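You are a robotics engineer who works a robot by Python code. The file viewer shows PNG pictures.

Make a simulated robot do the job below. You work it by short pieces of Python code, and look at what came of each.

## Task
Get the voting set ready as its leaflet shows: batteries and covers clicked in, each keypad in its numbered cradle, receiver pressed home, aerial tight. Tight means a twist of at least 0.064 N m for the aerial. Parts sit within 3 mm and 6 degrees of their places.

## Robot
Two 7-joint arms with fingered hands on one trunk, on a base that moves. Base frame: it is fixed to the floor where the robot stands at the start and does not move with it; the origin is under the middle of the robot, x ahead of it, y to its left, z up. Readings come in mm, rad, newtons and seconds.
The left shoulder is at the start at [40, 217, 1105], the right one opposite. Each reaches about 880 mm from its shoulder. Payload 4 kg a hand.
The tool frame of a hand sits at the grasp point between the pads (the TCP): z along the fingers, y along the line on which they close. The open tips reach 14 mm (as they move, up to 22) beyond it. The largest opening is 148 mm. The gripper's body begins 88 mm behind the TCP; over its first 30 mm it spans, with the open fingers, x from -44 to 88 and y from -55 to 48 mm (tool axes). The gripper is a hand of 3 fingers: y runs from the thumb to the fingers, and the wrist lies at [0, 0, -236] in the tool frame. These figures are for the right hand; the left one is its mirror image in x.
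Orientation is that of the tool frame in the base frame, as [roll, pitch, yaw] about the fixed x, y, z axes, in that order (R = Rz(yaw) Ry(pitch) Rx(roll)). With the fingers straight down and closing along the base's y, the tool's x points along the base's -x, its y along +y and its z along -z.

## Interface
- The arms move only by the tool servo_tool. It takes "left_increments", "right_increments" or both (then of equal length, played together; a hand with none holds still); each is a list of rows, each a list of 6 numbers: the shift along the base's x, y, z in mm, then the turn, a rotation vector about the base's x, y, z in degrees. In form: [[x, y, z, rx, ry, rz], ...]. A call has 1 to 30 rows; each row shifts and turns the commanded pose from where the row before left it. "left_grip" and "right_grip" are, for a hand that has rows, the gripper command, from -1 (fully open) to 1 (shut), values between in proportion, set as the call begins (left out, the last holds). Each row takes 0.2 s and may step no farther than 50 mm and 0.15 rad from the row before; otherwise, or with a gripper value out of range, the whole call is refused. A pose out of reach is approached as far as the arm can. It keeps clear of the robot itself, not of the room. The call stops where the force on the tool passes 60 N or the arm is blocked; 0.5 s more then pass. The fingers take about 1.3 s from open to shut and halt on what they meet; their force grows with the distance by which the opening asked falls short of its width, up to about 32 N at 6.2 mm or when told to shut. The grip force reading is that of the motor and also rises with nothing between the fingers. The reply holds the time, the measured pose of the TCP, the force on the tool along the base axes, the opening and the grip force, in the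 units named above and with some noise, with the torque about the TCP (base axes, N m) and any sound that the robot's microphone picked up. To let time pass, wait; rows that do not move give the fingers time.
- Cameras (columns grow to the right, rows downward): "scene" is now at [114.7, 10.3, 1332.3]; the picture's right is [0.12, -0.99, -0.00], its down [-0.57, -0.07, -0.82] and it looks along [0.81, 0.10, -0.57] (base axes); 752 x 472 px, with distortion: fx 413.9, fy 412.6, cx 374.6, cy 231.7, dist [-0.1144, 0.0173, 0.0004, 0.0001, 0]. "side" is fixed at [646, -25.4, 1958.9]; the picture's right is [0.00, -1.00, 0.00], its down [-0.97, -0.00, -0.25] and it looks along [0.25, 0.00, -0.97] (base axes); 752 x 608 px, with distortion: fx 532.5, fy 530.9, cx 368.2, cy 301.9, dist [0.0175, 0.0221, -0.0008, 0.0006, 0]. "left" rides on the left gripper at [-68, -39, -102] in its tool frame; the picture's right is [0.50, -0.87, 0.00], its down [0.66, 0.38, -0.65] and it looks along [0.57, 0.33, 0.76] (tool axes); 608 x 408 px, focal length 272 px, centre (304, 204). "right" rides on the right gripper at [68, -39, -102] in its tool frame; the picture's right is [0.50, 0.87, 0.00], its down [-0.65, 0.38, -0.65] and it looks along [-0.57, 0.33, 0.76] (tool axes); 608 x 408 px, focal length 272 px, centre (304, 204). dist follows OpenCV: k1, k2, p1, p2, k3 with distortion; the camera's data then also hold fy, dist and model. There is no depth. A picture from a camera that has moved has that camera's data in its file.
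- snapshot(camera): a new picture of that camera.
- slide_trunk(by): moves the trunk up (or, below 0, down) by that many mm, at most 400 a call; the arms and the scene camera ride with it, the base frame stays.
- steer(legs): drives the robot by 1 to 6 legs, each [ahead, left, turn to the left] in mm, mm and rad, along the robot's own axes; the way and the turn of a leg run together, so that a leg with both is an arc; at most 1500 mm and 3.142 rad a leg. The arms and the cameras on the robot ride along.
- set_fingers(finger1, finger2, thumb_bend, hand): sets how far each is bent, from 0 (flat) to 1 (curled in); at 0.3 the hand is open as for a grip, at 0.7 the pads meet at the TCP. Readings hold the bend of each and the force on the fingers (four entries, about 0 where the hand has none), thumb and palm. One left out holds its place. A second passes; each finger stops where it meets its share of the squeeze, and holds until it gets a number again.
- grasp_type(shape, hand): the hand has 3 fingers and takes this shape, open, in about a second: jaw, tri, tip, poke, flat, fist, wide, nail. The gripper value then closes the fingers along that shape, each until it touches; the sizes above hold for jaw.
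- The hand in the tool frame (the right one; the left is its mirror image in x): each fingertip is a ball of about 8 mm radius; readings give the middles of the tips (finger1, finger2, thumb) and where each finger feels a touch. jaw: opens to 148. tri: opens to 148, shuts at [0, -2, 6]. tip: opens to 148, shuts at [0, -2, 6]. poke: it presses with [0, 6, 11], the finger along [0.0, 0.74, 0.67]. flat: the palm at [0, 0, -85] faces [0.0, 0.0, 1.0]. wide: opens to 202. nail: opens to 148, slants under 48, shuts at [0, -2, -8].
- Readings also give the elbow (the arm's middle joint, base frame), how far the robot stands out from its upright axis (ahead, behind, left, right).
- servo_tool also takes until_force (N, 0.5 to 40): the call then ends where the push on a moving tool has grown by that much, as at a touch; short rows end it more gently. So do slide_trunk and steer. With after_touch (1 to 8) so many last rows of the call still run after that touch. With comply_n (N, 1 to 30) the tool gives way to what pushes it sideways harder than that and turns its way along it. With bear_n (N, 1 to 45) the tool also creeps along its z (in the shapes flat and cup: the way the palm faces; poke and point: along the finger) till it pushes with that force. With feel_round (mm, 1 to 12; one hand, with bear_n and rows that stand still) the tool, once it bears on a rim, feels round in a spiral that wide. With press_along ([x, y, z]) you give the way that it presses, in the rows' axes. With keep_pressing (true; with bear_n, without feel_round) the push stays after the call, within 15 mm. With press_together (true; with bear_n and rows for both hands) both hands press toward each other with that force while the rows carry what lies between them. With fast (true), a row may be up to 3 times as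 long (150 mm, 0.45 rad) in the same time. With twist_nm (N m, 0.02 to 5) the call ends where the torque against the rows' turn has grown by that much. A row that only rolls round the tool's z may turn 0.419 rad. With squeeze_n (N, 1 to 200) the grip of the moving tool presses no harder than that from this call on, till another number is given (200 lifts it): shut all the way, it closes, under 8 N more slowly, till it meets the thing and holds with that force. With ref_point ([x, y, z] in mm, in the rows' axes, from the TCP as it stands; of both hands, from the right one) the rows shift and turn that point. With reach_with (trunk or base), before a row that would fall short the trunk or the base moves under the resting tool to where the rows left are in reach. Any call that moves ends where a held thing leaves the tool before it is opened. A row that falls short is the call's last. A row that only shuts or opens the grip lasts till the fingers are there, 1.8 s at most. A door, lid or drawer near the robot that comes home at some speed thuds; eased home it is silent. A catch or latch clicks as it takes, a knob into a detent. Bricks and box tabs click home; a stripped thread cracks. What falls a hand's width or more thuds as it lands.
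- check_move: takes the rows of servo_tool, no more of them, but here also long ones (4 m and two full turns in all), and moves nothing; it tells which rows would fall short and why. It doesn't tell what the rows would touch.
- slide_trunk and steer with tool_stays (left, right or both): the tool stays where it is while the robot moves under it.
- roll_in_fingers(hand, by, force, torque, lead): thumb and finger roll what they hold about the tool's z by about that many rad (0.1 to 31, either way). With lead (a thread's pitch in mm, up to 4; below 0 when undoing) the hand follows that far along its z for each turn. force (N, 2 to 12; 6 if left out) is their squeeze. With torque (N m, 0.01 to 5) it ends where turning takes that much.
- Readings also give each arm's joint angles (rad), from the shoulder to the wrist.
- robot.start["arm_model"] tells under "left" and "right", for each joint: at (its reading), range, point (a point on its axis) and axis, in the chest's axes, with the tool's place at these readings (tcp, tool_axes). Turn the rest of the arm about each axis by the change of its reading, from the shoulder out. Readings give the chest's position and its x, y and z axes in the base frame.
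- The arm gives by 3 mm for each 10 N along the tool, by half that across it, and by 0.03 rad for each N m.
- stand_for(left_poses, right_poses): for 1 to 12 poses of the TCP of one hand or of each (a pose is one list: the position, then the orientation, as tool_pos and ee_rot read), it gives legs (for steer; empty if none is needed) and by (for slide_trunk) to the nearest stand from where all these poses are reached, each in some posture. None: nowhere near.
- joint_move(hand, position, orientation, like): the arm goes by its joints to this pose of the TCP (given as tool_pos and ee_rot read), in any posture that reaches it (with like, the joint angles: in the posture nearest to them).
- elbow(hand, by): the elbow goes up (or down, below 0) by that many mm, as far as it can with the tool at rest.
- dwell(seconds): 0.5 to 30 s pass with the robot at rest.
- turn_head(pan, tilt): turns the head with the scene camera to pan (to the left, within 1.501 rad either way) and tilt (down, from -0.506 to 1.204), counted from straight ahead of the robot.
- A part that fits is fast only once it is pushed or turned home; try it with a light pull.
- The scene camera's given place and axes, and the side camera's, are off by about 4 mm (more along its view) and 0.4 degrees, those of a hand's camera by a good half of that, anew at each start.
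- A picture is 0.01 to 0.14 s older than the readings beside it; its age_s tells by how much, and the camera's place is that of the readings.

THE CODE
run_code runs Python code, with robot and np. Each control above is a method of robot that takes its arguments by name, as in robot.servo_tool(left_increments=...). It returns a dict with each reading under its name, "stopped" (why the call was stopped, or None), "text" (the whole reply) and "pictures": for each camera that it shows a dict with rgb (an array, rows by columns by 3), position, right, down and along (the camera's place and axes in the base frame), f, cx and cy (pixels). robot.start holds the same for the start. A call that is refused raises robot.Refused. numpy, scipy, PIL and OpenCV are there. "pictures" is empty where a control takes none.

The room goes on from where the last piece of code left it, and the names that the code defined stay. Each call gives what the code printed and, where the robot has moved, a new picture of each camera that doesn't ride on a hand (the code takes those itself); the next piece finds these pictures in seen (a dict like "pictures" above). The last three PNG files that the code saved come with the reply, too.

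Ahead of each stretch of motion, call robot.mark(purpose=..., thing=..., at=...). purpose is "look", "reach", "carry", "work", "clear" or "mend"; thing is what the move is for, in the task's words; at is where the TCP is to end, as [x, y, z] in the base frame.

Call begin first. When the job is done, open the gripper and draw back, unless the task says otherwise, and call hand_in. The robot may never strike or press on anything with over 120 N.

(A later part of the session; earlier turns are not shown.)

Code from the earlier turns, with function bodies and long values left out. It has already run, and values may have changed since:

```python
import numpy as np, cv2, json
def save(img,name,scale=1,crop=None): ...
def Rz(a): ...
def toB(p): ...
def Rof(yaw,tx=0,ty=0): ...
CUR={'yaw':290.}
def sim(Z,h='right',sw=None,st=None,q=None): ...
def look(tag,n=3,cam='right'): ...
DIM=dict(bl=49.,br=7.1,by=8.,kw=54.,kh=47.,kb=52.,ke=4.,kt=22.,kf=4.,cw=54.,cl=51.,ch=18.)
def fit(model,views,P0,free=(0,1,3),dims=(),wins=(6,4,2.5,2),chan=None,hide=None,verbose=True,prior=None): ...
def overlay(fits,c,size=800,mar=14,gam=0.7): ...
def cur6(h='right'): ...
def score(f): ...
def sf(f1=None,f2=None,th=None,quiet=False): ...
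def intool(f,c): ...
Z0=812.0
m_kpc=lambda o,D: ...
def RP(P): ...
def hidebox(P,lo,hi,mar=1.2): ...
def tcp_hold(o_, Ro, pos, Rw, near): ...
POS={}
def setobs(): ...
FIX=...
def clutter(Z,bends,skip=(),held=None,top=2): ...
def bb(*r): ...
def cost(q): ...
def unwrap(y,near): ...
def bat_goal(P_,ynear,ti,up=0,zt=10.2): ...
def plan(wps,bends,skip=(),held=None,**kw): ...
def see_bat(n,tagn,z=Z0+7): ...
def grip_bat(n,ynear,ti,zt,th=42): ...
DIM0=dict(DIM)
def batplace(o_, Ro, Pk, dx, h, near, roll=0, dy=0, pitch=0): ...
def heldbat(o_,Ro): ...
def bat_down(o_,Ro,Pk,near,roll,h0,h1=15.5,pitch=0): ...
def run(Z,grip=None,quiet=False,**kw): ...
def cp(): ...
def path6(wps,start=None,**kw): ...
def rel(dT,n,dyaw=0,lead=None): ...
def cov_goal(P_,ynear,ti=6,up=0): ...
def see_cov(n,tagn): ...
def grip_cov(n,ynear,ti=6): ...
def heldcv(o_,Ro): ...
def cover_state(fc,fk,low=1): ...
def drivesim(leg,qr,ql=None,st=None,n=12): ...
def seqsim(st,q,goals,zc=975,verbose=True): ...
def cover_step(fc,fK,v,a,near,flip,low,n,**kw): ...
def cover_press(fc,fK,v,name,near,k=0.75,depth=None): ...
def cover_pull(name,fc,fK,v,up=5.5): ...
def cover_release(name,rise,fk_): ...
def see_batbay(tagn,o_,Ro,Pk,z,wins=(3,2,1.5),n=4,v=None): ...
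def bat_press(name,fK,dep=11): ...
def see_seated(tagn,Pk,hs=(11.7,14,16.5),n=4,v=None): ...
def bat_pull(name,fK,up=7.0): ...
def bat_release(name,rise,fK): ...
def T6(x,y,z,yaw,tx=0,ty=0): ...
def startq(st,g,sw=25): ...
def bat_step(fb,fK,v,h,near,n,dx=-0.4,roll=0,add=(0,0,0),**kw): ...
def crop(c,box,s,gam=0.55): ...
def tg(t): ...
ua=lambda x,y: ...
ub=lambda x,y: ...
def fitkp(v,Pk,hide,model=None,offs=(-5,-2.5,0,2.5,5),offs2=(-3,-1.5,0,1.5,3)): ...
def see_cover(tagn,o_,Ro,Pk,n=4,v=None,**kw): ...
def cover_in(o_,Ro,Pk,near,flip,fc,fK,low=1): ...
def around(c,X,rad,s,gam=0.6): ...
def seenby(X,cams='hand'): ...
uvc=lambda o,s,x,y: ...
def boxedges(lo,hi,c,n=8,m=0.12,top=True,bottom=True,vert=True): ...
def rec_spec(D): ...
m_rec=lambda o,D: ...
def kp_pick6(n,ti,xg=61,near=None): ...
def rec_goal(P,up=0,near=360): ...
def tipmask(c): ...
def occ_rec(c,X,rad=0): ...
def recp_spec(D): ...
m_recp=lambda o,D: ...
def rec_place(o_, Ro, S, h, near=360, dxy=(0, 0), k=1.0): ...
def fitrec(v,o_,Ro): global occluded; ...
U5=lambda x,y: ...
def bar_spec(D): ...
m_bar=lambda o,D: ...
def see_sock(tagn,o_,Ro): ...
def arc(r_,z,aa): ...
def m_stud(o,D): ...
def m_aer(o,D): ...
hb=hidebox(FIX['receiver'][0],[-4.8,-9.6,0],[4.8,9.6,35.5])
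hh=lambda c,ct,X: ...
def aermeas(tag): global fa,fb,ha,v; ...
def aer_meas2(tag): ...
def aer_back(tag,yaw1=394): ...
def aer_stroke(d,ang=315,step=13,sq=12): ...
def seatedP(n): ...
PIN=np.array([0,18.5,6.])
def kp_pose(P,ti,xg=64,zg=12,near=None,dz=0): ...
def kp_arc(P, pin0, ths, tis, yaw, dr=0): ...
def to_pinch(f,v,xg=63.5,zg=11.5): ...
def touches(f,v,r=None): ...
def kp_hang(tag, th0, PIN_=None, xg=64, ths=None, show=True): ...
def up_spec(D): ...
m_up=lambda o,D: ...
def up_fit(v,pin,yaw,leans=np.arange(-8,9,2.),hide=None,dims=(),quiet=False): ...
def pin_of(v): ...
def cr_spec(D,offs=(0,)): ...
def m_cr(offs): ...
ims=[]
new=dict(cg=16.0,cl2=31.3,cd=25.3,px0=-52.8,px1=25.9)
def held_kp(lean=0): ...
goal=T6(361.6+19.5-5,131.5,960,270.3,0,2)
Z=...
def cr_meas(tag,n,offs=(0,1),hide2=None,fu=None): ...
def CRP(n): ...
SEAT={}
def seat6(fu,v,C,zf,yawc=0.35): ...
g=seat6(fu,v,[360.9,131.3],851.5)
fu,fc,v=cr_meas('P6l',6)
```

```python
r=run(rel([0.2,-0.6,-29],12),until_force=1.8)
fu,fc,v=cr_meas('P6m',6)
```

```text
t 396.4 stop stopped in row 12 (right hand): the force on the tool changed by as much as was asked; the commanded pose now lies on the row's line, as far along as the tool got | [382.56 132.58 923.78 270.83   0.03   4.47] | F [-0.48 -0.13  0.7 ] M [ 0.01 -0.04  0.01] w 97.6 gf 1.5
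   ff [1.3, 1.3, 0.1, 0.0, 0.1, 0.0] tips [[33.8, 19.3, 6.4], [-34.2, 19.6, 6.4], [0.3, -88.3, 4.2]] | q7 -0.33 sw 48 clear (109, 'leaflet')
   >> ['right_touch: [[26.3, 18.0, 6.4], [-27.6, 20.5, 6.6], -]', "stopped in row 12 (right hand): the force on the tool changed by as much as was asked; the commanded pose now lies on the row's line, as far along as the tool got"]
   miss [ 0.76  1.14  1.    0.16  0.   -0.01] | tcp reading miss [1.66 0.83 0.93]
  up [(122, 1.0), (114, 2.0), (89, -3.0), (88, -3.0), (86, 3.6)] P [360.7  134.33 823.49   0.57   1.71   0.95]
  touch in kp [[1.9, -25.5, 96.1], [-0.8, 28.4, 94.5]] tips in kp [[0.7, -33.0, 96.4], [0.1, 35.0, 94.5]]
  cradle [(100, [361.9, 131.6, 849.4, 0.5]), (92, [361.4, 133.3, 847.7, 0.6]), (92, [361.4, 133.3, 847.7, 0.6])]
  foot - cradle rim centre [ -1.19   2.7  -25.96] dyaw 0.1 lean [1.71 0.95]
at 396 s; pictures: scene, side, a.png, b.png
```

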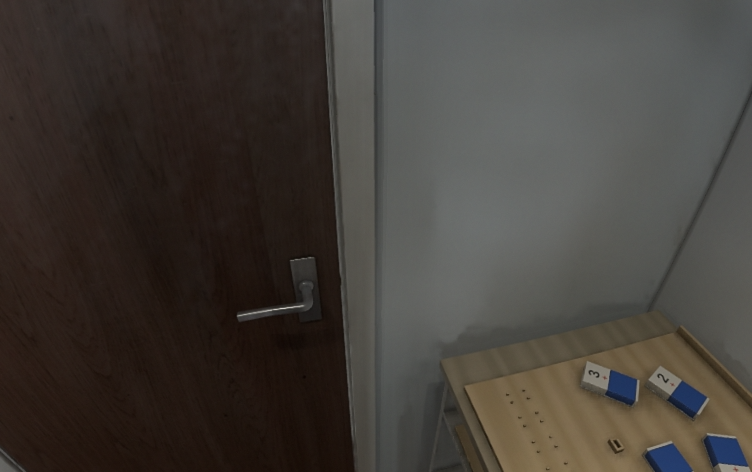

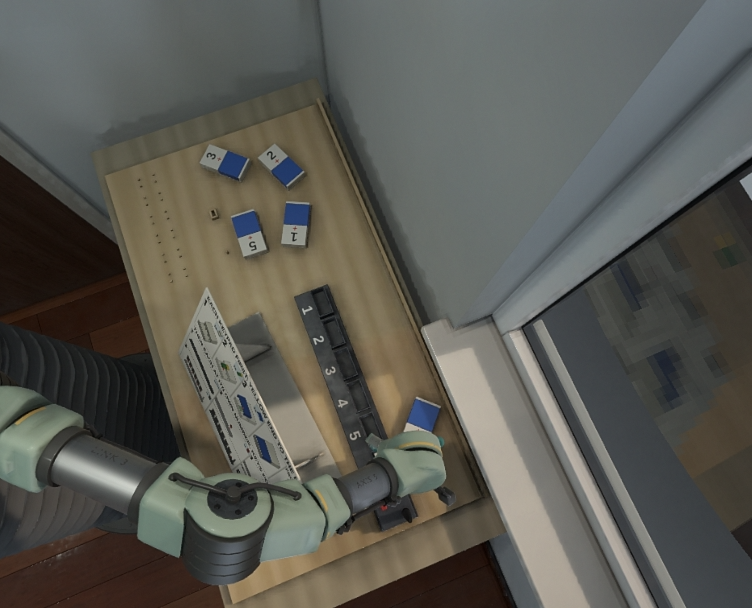

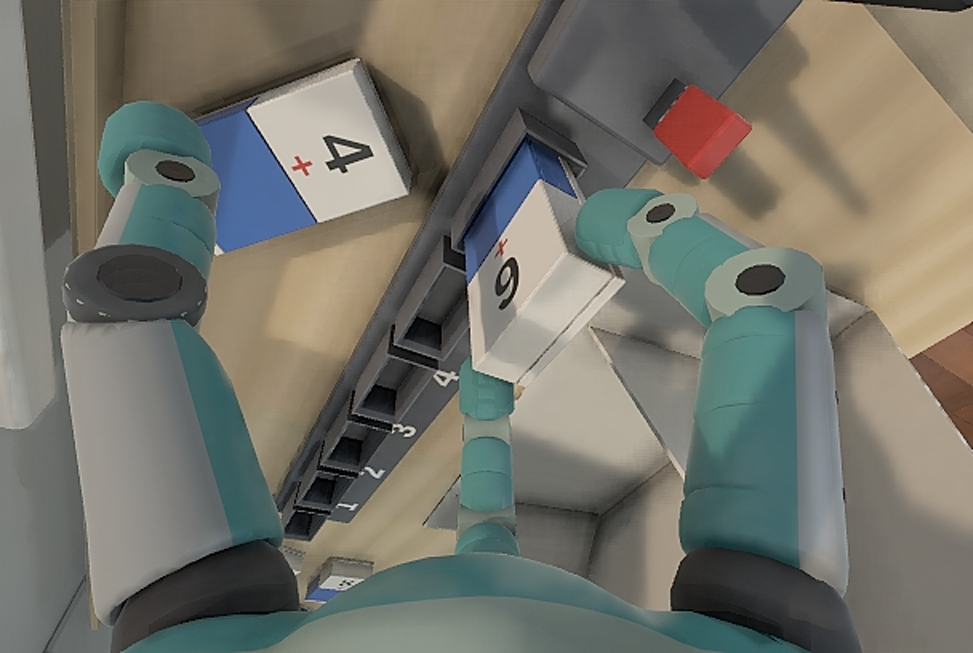

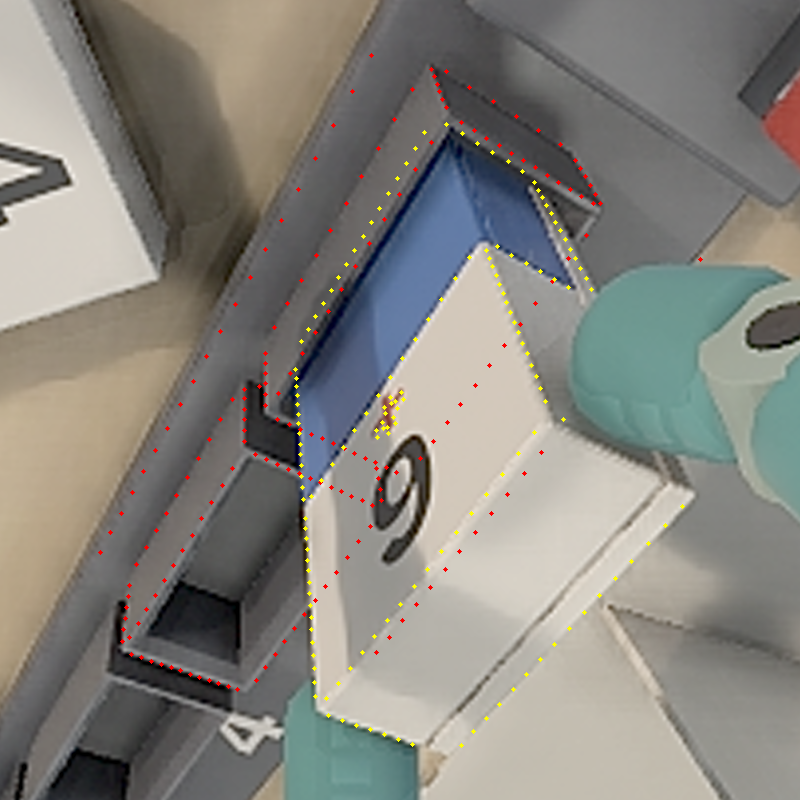

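```python
robot.mark(purpose='clear',thing='keypad 6',at=toB(np.array([382,132,960.])).tolist())
r=sf(46,46)
def seat(n):
    SEAT[n]=np.r_[CRP(n)[:2],823,0.35,0,0];FIX['S%d'%n]=(SEAT[n],[-11.5,-26.9,0],[11.5,26.9,103.3]);setobs()
seat(6)
v=look('P6r',3);save(crop(v,(0,0,608,408),1.6,0.7),'a.png')
c0=cp();G=kp_pose(POS['K5'],15,near=358);H=G.copy();H[2]+=42
up=c0.copy();up[2]=962
Z=plan([up,T6(385,300,972,298,0,2),T6(380,540,960,335,*G[4:]*0.3),T6(320,665,925,352,*G[4:]*0.7),T6(H[0]+4,H[1],H[2]+12,H[3],*G[4:]),H],bb(46,46,88));print(np.round(Z[:5],1))
q=sim(np.vstack([Z,G]));print(clutter([G],bb(46,46,88),top=4))
pin0=G[:3]+Rof(*G[3:])@PIN
ths=np.linspace(0,90,10);A_=kp_arc(POS['K5'],pin0,ths,np.interp(ths,[45,90],[15,0]),G[3]);sim(A_,q=q);print(clutter(A_,bb(39,39,88),skip=('K5',),top=3))
```

```text
t 397.5 stop None | [382.35 132.45 923.84 270.82   0.01   4.45] | F [ 0.87  0.3  -0.5 ] M [-0.02 -0.02 -0.01] w 102.9 gf 0.1
   ff [0.0, 0.1, 0.1, 0.1, 0.0, 0.1] tips [[39.8, 23.0, 6.2], [-40.2, 23.0, 6.1], [0.3, -88.3, 4.2]] | q7 -0.33 sw 48 clear (108, 'leaflet')
   >> ['right_mean force: [-0.15, 0.09, -0.04]']
  sim sw=None: rows 19 maxerr 0.0 minclear 43 leaflet @row 18; end q [ 0.8   1.34 -1.24  1.79 -2.18  1.1  -0.13] sw 12 q7 range -0.34..-0.13
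  clutter [('S6', 2.7, 0, 17), ('K5', 24.0, 18, 17), ('K1', 28.6, 18, 17)]
  check: every row is in reach
[[383.  132.4 923.7 270.8   0.    4.5]
 [383.  132.6 926.8 270.9   0.    4.5]
 [383.1 136.6 942.3 271.5   0.    4.4]
 [383.3 157.9 959.8 275.    0.    4.1]
 [383.8 196.3 965.7 281.2   0.    3.5]]
  sim sw=None: rows 20 maxerr 0.0 minclear 26 leaflet @row 19; end q [ 0.74  1.28 -1.27  1.7  -2.19  1.   -0.11] sw 14 q7 range -0.34..-0.11
[('K5', 3.5, 0, 35), ('K1', 5.6, 0, 11), ('holder', 53.1, 0, 53), ('K3', 63.9, 0, 53)]
  sim sw=None: rows 9 maxerr 0.0 minclear 32 leaflet @row 0; end q [ 1.19  0.94 -1.37  1.32 -2.27  1.69 -0.46] sw -1 q7 range -0.46..-0.12
[('K1', 8.9, 0, 11), ('holder', 53.1, 0, 53), ('K3', 63.1, 9, 53)]
at 397 s; pictures: scene, side, a.png
```

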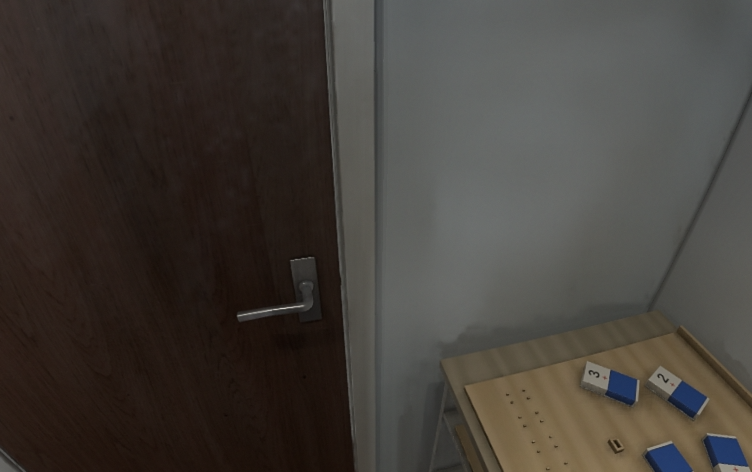

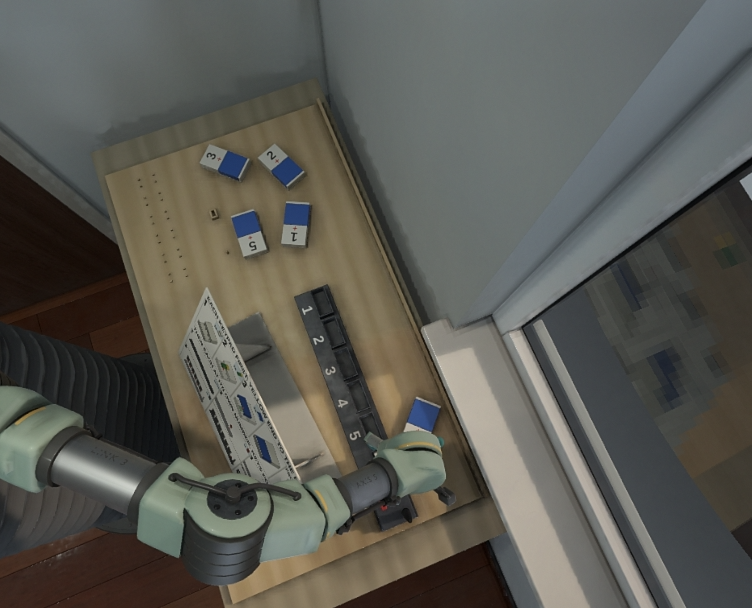

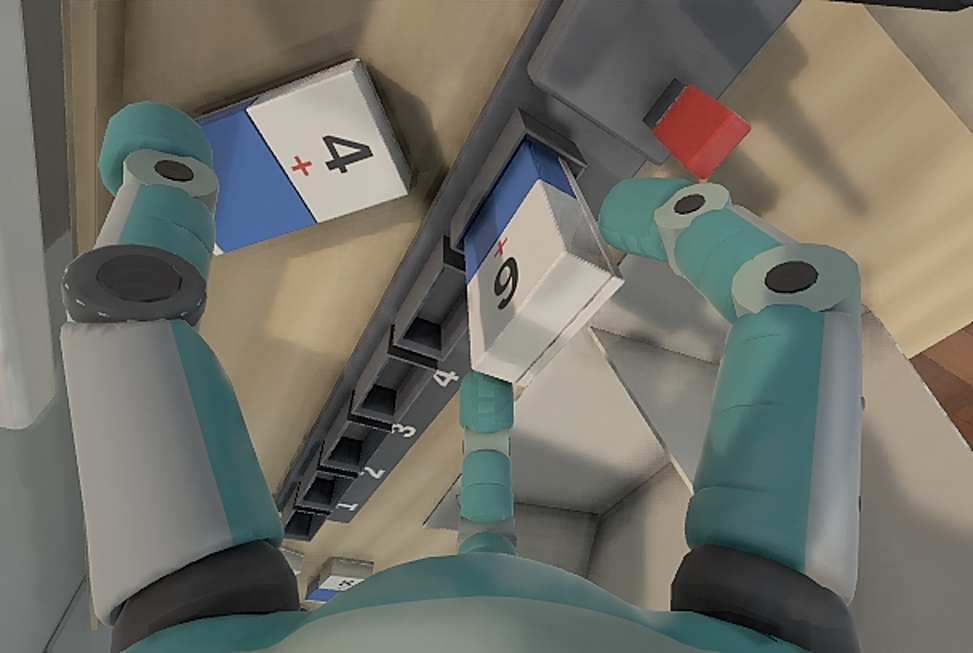

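```python
TI=9
G=kp_pose(POS['K5'],TI,near=358);H=G.copy();H[2]+=36
up=c0.copy();up[2]=974
Z=plan([up,T6(385,300,972,298,0,2),T6(380,540,960,335,*G[4:]*0.3),T6(320,665,920,352,*G[4:]*0.7),T6(H[0]+4,H[1],H[2]+12,H[3],*G[4:]),H],bb(46,46,88));print(np.round(Z[:4],1))
q=sim(np.vstack([Z,G]));print(clutter([G],bb(46,46,88),top=4))
robot.mark(purpose='reach',thing='keypad 5',at=toB(G[:3]).tolist())
r=run(Z)
v=look('P5a',4);save(crop(v,(0,0,608,408),1.6,0.7),'a.png')
fk_=fitkp(v,POS['K5'],None,model=m_kpc);save(overlay(fk_,v),'b.png')
```

```text
sim sw=None: rows 20 maxerr 0.0 minclear 44 leaflet @row 19; end q [ 0.81  1.27 -1.2   1.72 -2.23  1.29 -0.22] sw 8 q7 range -0.36..-0.18
  clutter [('S6', 2.8, 0, 17), ('K5', 19.0, 19, 17), ('K1', 24.3, 19, 17)]
  check: every row is in reach
[[383.  132.4 923.7 270.8   0.    4.5]
 [383.  132.5 926.7 270.8   0.    4.5]
 [383.  134.  942.6 271.1   0.    4.4]
 [383.2 147.1 964.9 273.2   0.    4.3]]
  sim sw=None: rows 21 maxerr 0.0 minclear 26 leaflet @row 20; end q [ 0.75  1.22 -1.22  1.65 -2.23  1.2  -0.2 ] sw 10 q7 range -0.36..-0.18
[('K5', 3.0, 0, 53), ('K1', 5.9, 0, 11), ('holder', 49.0, 0, 53), ('K3', 59.9, 0, 53)]
t 402.5 stop None | [260.21 683.54 870.19 357.99   8.91  -0.03] | F [0.33 0.3  0.4 ] M [-0.02  0.01  0.  ] w 103.2 gf 0.1
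   ff [0.0, 0.1, 0.1, 0.1, 0.1, 0.0] tips [[41.3, 22.6, 5.8], [-40.2, 23.0, 6.1], [0.3, -88.3, 4.2]] | q7 -0.20 sw 9 clear (48, 'leaflet')
   miss [-1.99 -2.06  1.37 -0.36 -0.08  0.23] | tcp reading miss [-2.22 -2.13  2.28]
  kp [(113, [262.5, 726.8, 812.5, -91.7]), (76, [261.9, 733.3, 811.4, -91.5]), (76, [261.9, 733.3, 811.4, -91.5])]
at 402 s; pictures: scene, side, a.png, b.png
```

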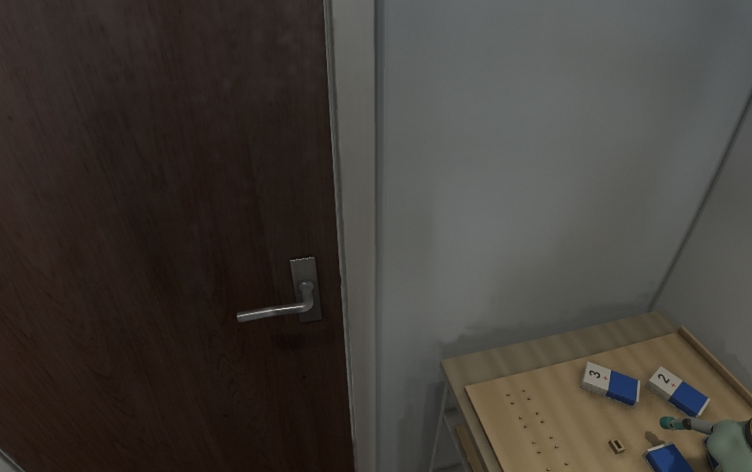

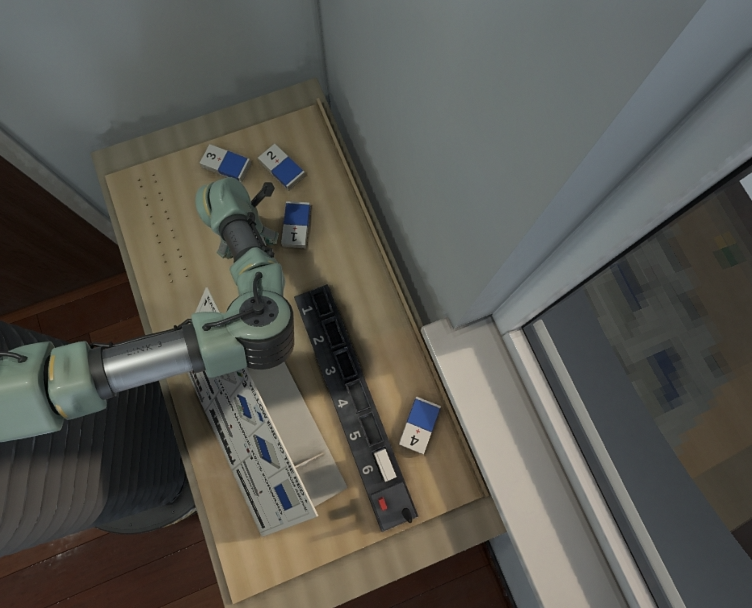

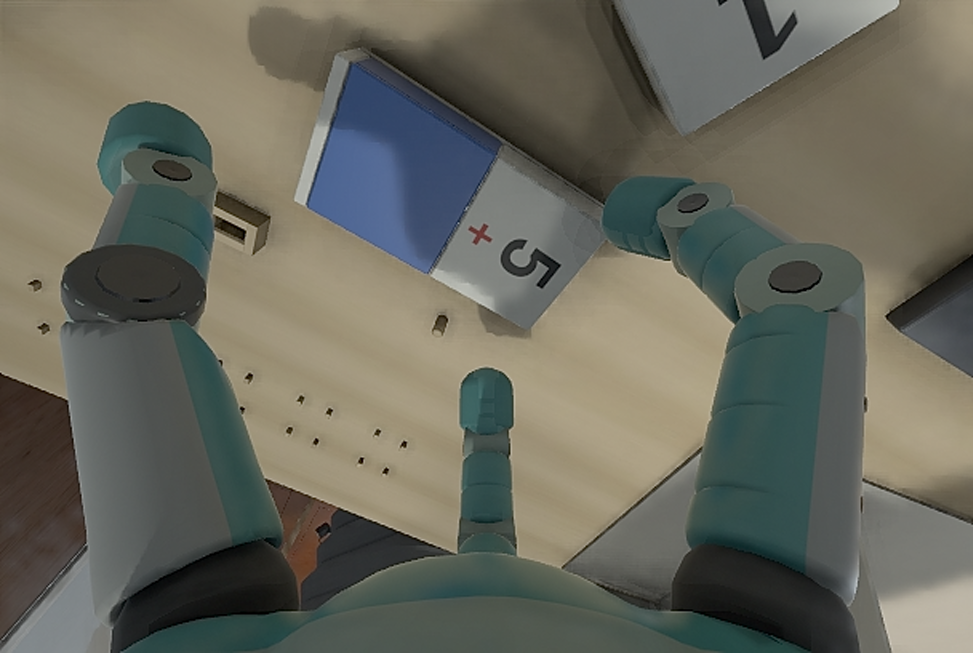

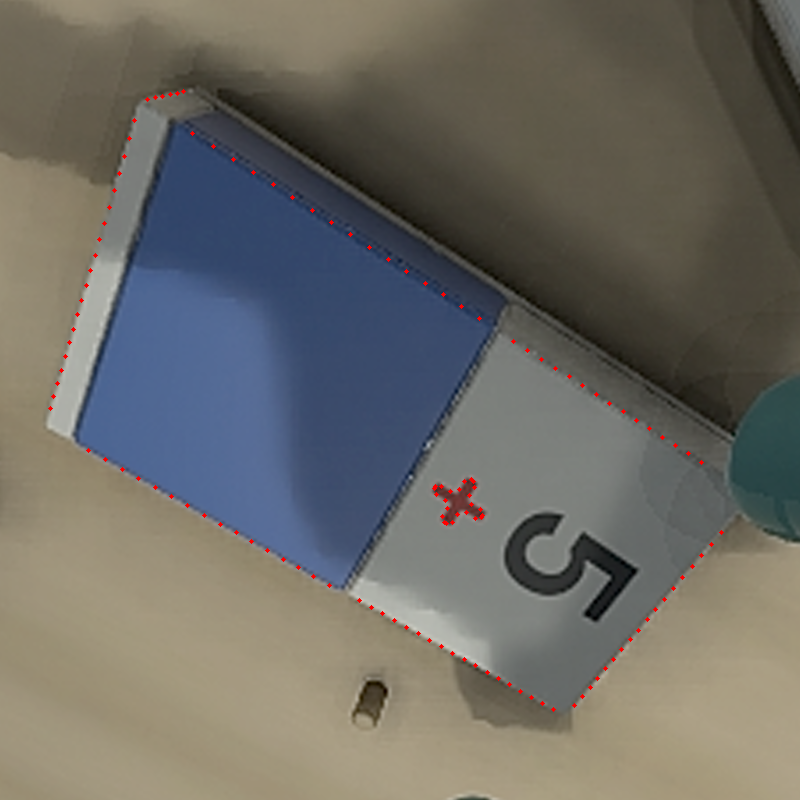

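```python
PIN=np.array([0,19.3,6.4])
def kp_grab(n,fk_,ti,xg=64.3,zg=11.0,rr=(46,46,88)):
    POS[n]=np.r_[fk_['P'][:2],Z0,fk_['P'][3],0,0];setobs()
    G=kp_pose(POS[n],ti,xg=xg,zg=zg+0.7,near=CUR['yaw']);m=G.copy();m[2]+=16
    Z=path6([m,G],v=13,sm=0.8);sim(Z);print('  clutter',clutter(Z,bb(*rr),top=3))
    r=run(Z,squeeze_n=5)
    v=look(n+'c',4);f=fitkp(v,POS[n],None,model=m_kpc,offs=(-2.5,0,2.5),offs2=(-1.5,0,1.5));d=to_pinch(f,v,xg,zg);print('  to pinch',d)
    if abs(d[2])>1.8 or np.hypot(d[0],d[1])>2.5:
        save(overlay(f,v),'b.png');return None,v
    r=sf(24,24)
    v=look(n+'g',4);f=fitkp(v,np.r_[f['P'][:4],0,0],None,model=m_kpc,offs=(-2.5,0,2.5),offs2=(-1.5,0,1.5));save(overlay(f,v),'b.png');touches(f,v)
    return f,v
fk_,v=kp_grab('K5',fk_,TI)
```

```text
sim sw=None: rows 5 maxerr 0.0 minclear 26 leaflet @row 4; end q [ 0.75  1.24 -1.23  1.67 -2.23  1.19 -0.19] sw 11 q7 range -0.21..-0.19
  clutter [('K5', 3.5, 5, 53), ('K1', 7.6, 5, 11), ('holder', 48.4, 5, 53)]
t 403.7 stop None | [260.57 680.   833.47 358.09   8.74  -0.33] | F [-0.13  0.48 -0.5 ] M [ 0.01 -0.01  0.  ] w 103.2 gf 0.0
   ff [0.0, 0.0, 0.1, 0.0, 0.1, 0.0] tips [[41.3, 22.6, 5.8], [-40.2, 23.0, 6.1], [0.3, -88.3, 4.2]] | q7 -0.17 sw 11 clear (28, 'leaflet')
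   miss [-0.56 -0.57  0.43 -0.21 -0.26 -0.06] | tcp reading miss [-1.16  0.11  1.86]
  kp [(112, [263.9, 725.7, 811.8, -91.5]), (58, [263.4, 729.1, 811.1, -91.4]), (40, [260.3, 725.8, 811.9, -91.3])]
  to pinch [ 2.18 -0.48 -1.36]
t 405.0 stop None | [260.4  679.68 833.52 358.08   8.73  -0.38] | F [-0.33 -0.84  0.3 ] M [ 0.02 -0.01  0.03] w 98.6 gf 1.0
   ff [1.1, 1.1, 0.0, 0.1, 0.0, 0.0] tips [[33.9, 19.5, 6.9], [-33.2, 19.5, 6.5], [0.3, -88.3, 4.2]] | q7 -0.17 sw 11 clear (28, 'leaflet')
   >> ['right_mean force: [-0.15, -0.18, 0.11]', 'right_touch: [[28.7, 19.2, 7.4], [-25.9, 19.3, 7.5], -]']
  kp [(104, [263.2, 726.4, 811.8, -92.1]), (68, [262.5, 722.6, 811.0, -92.2]), (63, [262.5, 722.8, 810.9, -92.2])]
  touch in kp [[64.6, 27.7, 11.5], [64.8, -26.9, 11.3]] tips in kp [[64.9, 32.9, 12.0], [65.2, -34.2, 12.3]]
at 405 s; pictures: scene, side, b.png
```

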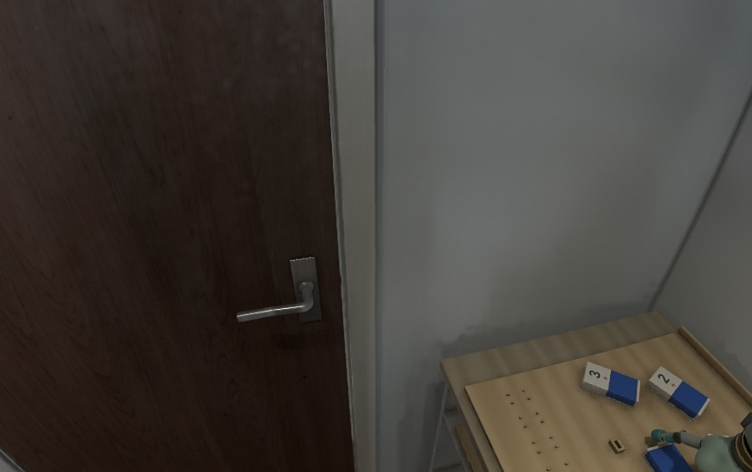

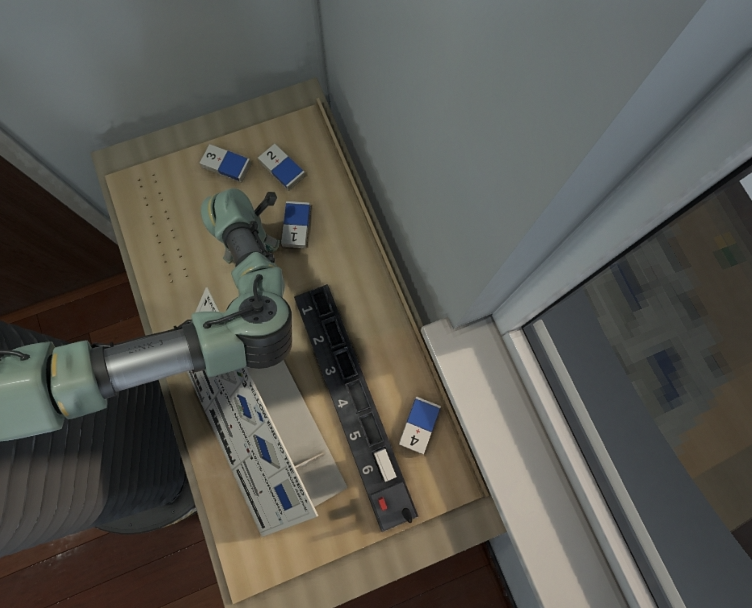

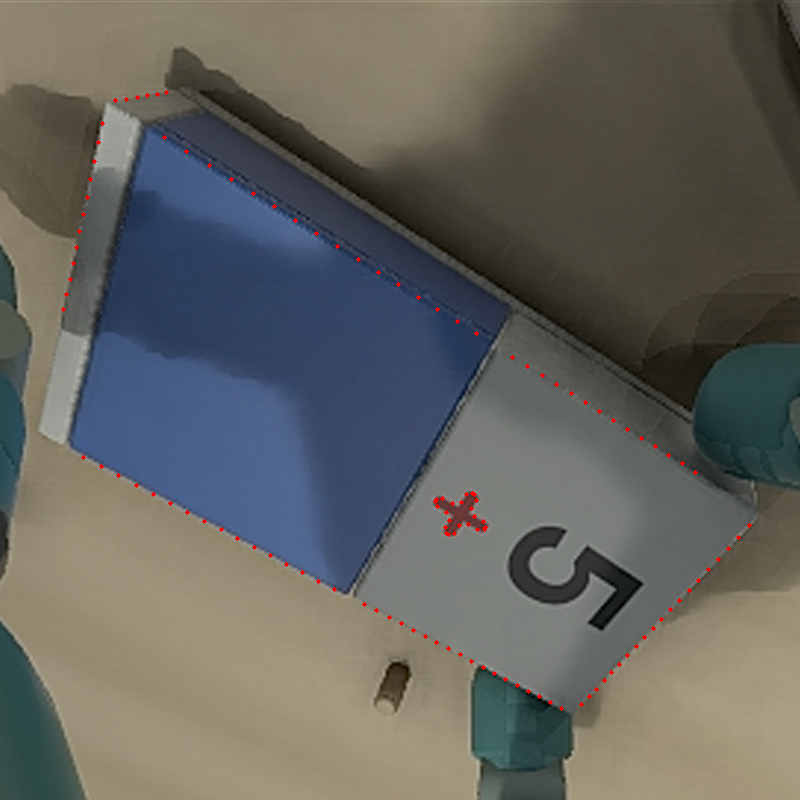

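```python
def kp_stand(n,fk_,ti,lift=(1.5,6,15,26,35,39),bends=(39,39,88),go=True):
    PK=np.r_[fk_['P'][:2],Z0,fk_['P'][3],0,0];c0=cp();pin0=c0[:3]+Rof(*c0[3:])@PIN
    c6=cur6();PK[:2]+=(c0-c6)[:2]
    ths=np.array([0,2.5,8,16,26,37,48,59,69,78,85,89,90.3]);Z=kp_arc(PK,pin0,ths,np.interp(ths,[35,85],[ti,0]),c0[3],dr=0.3);Z[0]=c0
    Z=np.vstack([Z]+[Z[-1]+[0,0,h,0,0,0] for h in lift]);sim(Z);print('  clutter',clutter(Z,bb(*bends),skip=(n,),top=3))
    if not go:return Z
    r=run(Z);del POS[n];setobs()
    v=look(n+'up',4);fu=up_fit(v,*pin_of(v));touches(fu,v);save(crop(v,(0,0,608,408),1.6,0.7),'a.png');save(overlay(fu,v),'b.png');return fu,v
robot.mark(purpose='carry',thing='keypad 5',at=toB(np.array([380.5,203.5,935.])).tolist())
fu,v=kp_stand('K5',fk_,TI)
```

```text
sim sw=None: rows 18 maxerr 0.0 minclear 28 leaflet @row 0; end q [ 1.23  0.97 -1.33  1.39 -2.32  1.81 -0.49] sw -4 q7 range -0.49..-0.19
  clutter [('K1', 10.7, 0, 11), ('holder', 48.3, 0, 53), ('K3', 64.6, 12, 53)]
t 409.1 stop None | [264.03 789.34 953.   358.04  -0.08   0.21] | F [ 0.22  0.02 -2.  ] M [ 0.   -0.02  0.01] w 98.0 gf 1.8
   ff [1.3, 1.3, 0.0, 0.0, 0.0, 0.0] tips [[34.2, 18.9, 7.0], [-33.3, 17.4, 7.7], [0.3, -88.3, 4.2]] | q7 -0.48 sw -4 clear (88, 'leaflet')
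   >> ['right_touch: [[27.8, 18.9, 6.0], [-26.7, 18.9, 6.6], -]']
   miss [-0.81 -0.44 -0.1  -0.19 -0.08  0.21] | tcp reading miss [-0.14 -0.47 -1.1 ]
  up [(83, -1.9), (82, -1.9), (73, 0.1), (69, 0.2), (62, -4.7)] P [263.82 775.09 850.15  87.69   0.06  -1.89]
  touch in kp [[-1.3, -27.4, 96.9], [-1.6, 27.1, 96.5]] tips in kp [[-1.3, -33.8, 95.9], [-0.2, 33.7, 95.3]]
at 409 s; pictures: scene, side, a.png, b.png
```

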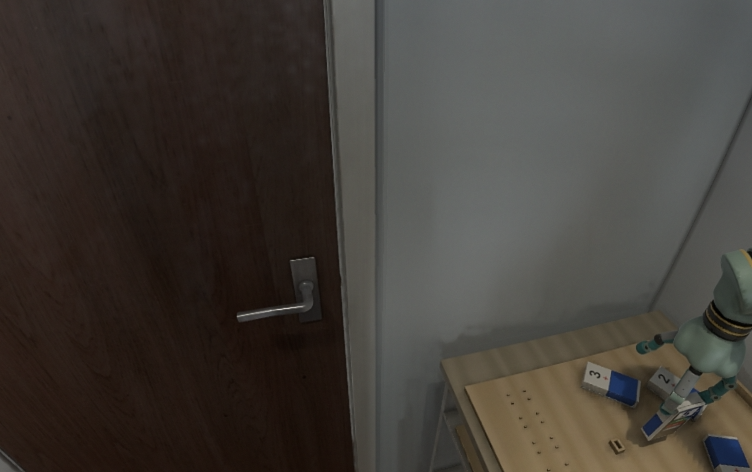

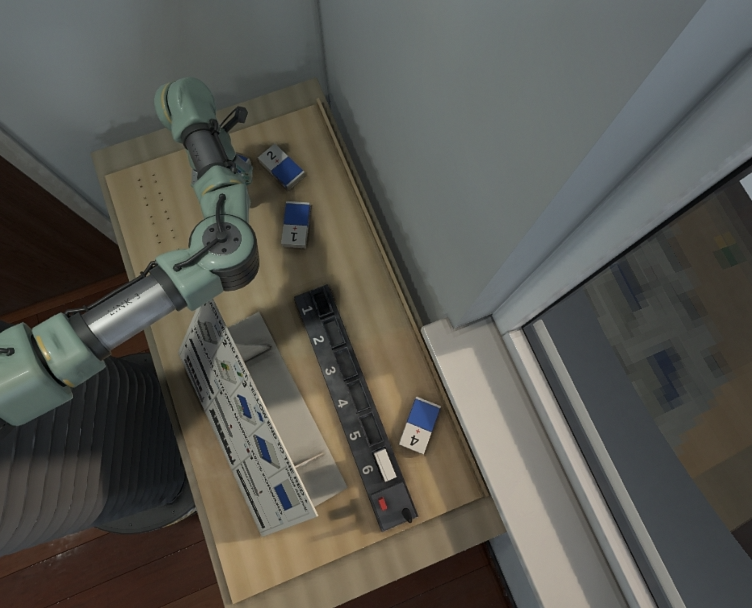

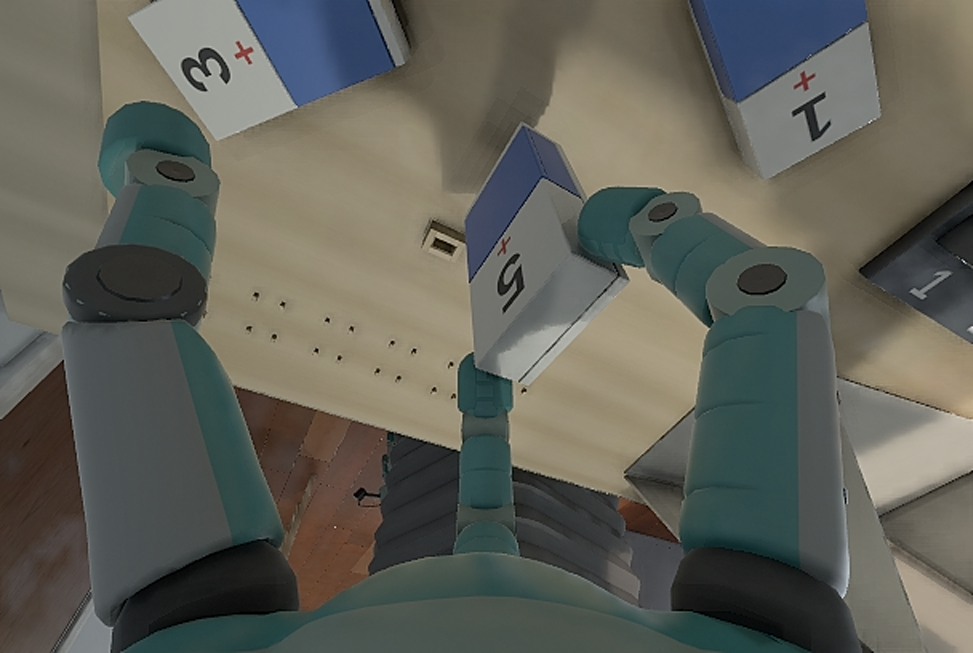

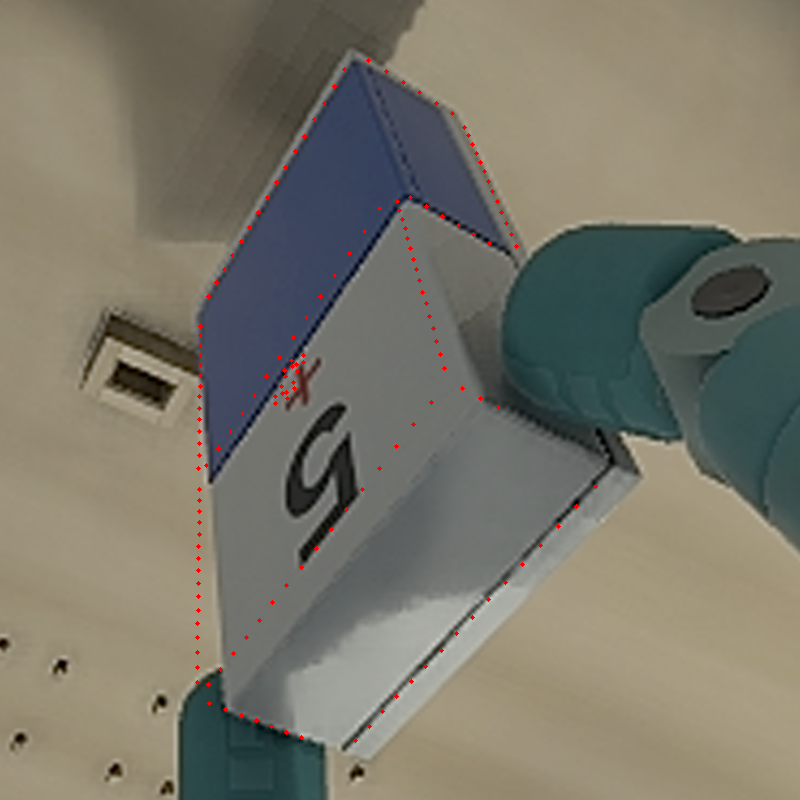

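```python
def up_fit(v,pin,yaw,leans=np.arange(-7,6,2.),hide=None,dims=(),quiet=False,xs=(-1,1,3),zs=(95.7,)):
    res=[]
    for le in leans:
      for x_ in xs:
       for z_ in zs:
        P=np.array([0,0,0,yaw,0,le]);P[:3]=pin-RP(P)@[x_,0,z_]
        try:f=fit(m_up,[v],P,free=(0,1,2,3,4,5),wins=(2.5,1.5),hide=hide,verbose=False);res.append((score(f),f))
        except Exception as e:pass
    res.sort(key=lambda t:-t[0]);f=res[0][1];f=fit(m_up,[v],f['P'],free=(0,1,2,3,4,5),wins=(1.5,),hide=hide,verbose=False)
    if not quiet:print('  up',[(round(s),round(float(x['P'][5]),1)) for s,x in res[:5]],'P',f['P'])
    return f
fu=up_fit(v,*pin_of(v));touches(fu,v);save(overlay(fu,v),'b.png')
def kp_carry_goal(fu,v,n,zf=857):
    o_,Ro=intool(fu,v);C=CRP(n);g=tcp_hold(o_,Ro,[C[0],C[1],zf],Rz(np.radians(0.35)),270);g[4]*=0.4
    g[:3]=np.array([C[0],C[1],zf])-Rof(*g[3:])@o_;return g
goal=kp_carry_goal(fu,v,5);print(goal)
c0=cp()
Z=plan([T6(290,740,972,345),T6(385,560,975,305,0,1),T6(goal[0],goal[1]+50,973,272,*goal[4:]),goal],bb(39,39,88),held=held_kp(),v=36,w=7)
print(np.round(Z[-6:],1))
```

```text
up [(138, -4.2), (138, -4.2), (138, -4.2), (113, -4.2), (99, -4.4)] P [263.64 775.36 850.51  87.48   0.33  -4.17]
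  touch in kp [[2.4, -27.2, 96.7], [1.8, 27.3, 96.0]] tips in kp [[2.4, -33.6, 95.7], [3.2, 33.9, 94.8]]
[382.58 204.27 958.2  270.89  -0.06   4.26]
  sim sw=None: rows 21 maxerr 0.0 minclear 87 leaflet @row 0; end q [ 1.06  2.07 -1.88  1.34 -1.37  1.17 -0.07] sw 44 q7 range -0.49..0.20
  clutter [('cradles', 8.9, 20, 77), ('S6', 17.5, 20, 77), ('barplate', 34.9, 20, 77)]
  check: every row is in reach
[[383.1 322.3 973.4 279.3  -0.    3.5]
 [382.8 286.8 972.9 275.6  -0.1   3.9]
 [382.6 251.9 969.8 272.7  -0.1   4.2]
 [382.6 221.8 963.2 271.3  -0.1   4.3]
 [382.6 206.8 959.  271.   -0.1   4.3]
 [382.6 204.3 958.2 270.9  -0.1   4.3]]
at 409 s; pictures: scene, side, b.png
```

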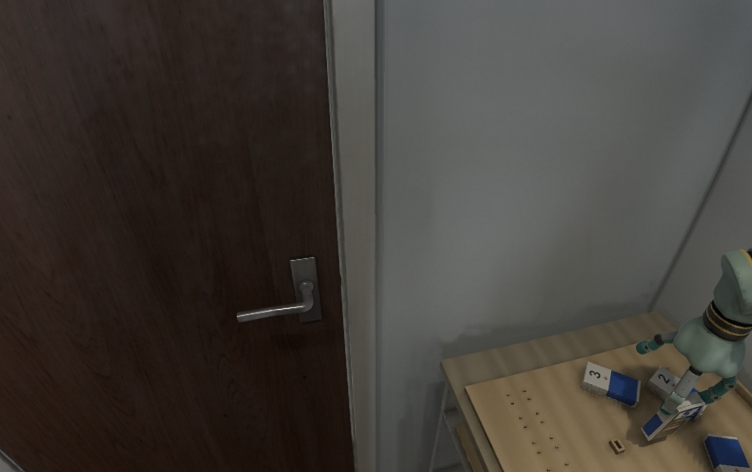

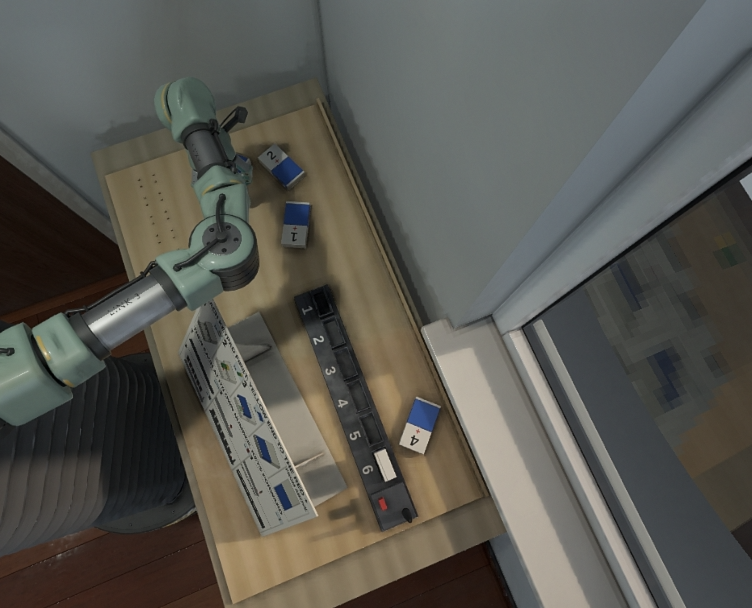

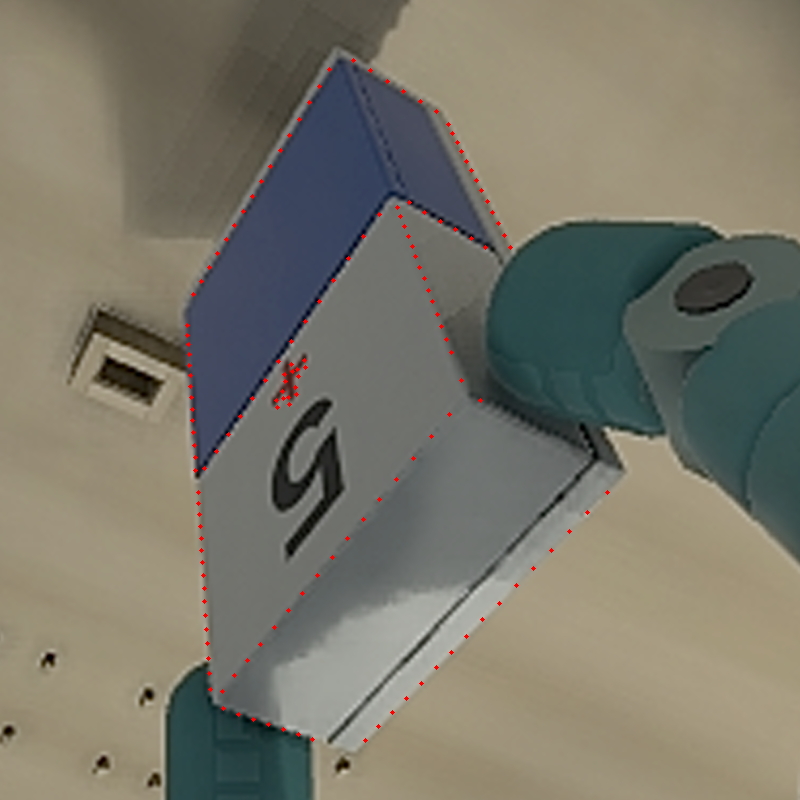

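```python
r=run(Z)
def cr_meas(tag,n,offs=(0,1),inside=False):
    v=look(tag,4);hs=[hidebox(P_,[-11.4,-26.9,0],[11.4,26.9,103.3]) for k,P_ in SEAT.items() if k!=n]+[hb]
    h2=hs+([hidebox(CRP(n),[-16,-31.3,-25],[-14,31.3,0]),hidebox(CRP(n),[14,-31.3,-25],[16,31.3,0]),hidebox(CRP(n),[-16,-31.3,-25],[16,-29,0])] if inside else [])
    fu=up_fit(v,*pin_of(v),hide=lambda c,ct,X:np.any([h(c,ct,X) for h in h2],axis=0),leans=np.arange(-5,4,2.));touches(fu,v)
    hs=hs+[hidebox(fu['P'],[-11.4,-26.9,0],[11.4,26.9,103.3])]
    hd=lambda c,ct,X:np.any([h(c,ct,X) for h in hs],axis=0)
    res=[]
    for dx in(-3,-1.5,0,1.5,3):
        for dy in(-3,-1.5,0,1.5,3):
            f=fit(m_cr(offs),[v],CRP(n)+[dx,dy,0,0,0,0],free=(0,1),wins=(2.5,2),hide=hd,verbose=False);f=fit(m_cr(offs),[v],f['P'],free=(0,1,2,3),wins=(1.5,1.5),hide=hd,verbose=False)
            res.append((score(f)-6*max(0,abs(f['P'][2]-848.5)-1.5),f))
    res.sort(key=lambda t:-t[0]);fc=res[0][1];print('  cradle',[(round(s),np.round(f['P'][:4],1).tolist()) for s,f in res[:1]+[x for x in res if np.linalg.norm(x[1]['P'][:3]-fc['P'][:3])>1][:2]])
    d=fu['P'][:3]-fc['P'][:3];print('  foot - cradle rim centre',d,'dyaw %.1f'%(fu['P'][3]-fc['P'][3]),'lean',fu['P'][4:])
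    save(crop(v,(0,0,608,408),1.6,0.7),'a.png');save(overlay([fc,fu],v,gam=0.55),'b.png');return fu,fc,v
fu,fc,v=cr_meas('P5k',5,offs=(0,1,2))
```

```text
t 413.6 stop None | [382.13 204.29 958.12 270.93   0.07   4.33] | F [-0.61 -0.73 -1.2 ] M [ 0.03 -0.01  0.  ] w 98.0 gf 1.3
   ff [1.3, 1.3, 0.1, 0.0, 0.0, 0.1] tips [[34.2, 18.9, 7.0], [-33.3, 17.4, 7.7], [0.3, -88.3, 4.2]] | q7 -0.06 sw 41 clear (113, 'leaflet')
   >> ['right_touch: [[27.9, 19.5, 6.9], [-24.9, 17.9, 7.2], -]']
   miss [-0.45  0.01 -0.08  0.03  0.13  0.06] | tcp reading miss [ 0.53  0.24 -0.7 ]
  up [(137, -2.9), (137, -1.4), (136, -2.9), (132, -1.6), (127, -1.4)] P [365.55 203.07 856.76  -0.03   0.04  -2.87]
  touch in kp [[1.9, -26.9, 95.9], [2.6, 25.9, 95.6]] tips in kp [[2.6, -33.2, 95.7], [2.9, 34.3, 95.0]]
  cradle [(153, [360.8, 202.9, 851.0, 0.4]), (146, [360.3, 204.4, 849.5, 0.3]), (146, [360.3, 204.4, 849.6, 0.3])]
  foot - cradle rim centre [4.77 0.14 5.79] dyaw -0.4 lean [ 0.04 -2.87]
at 414 s; pictures: scene, side, a.png, b.png
```

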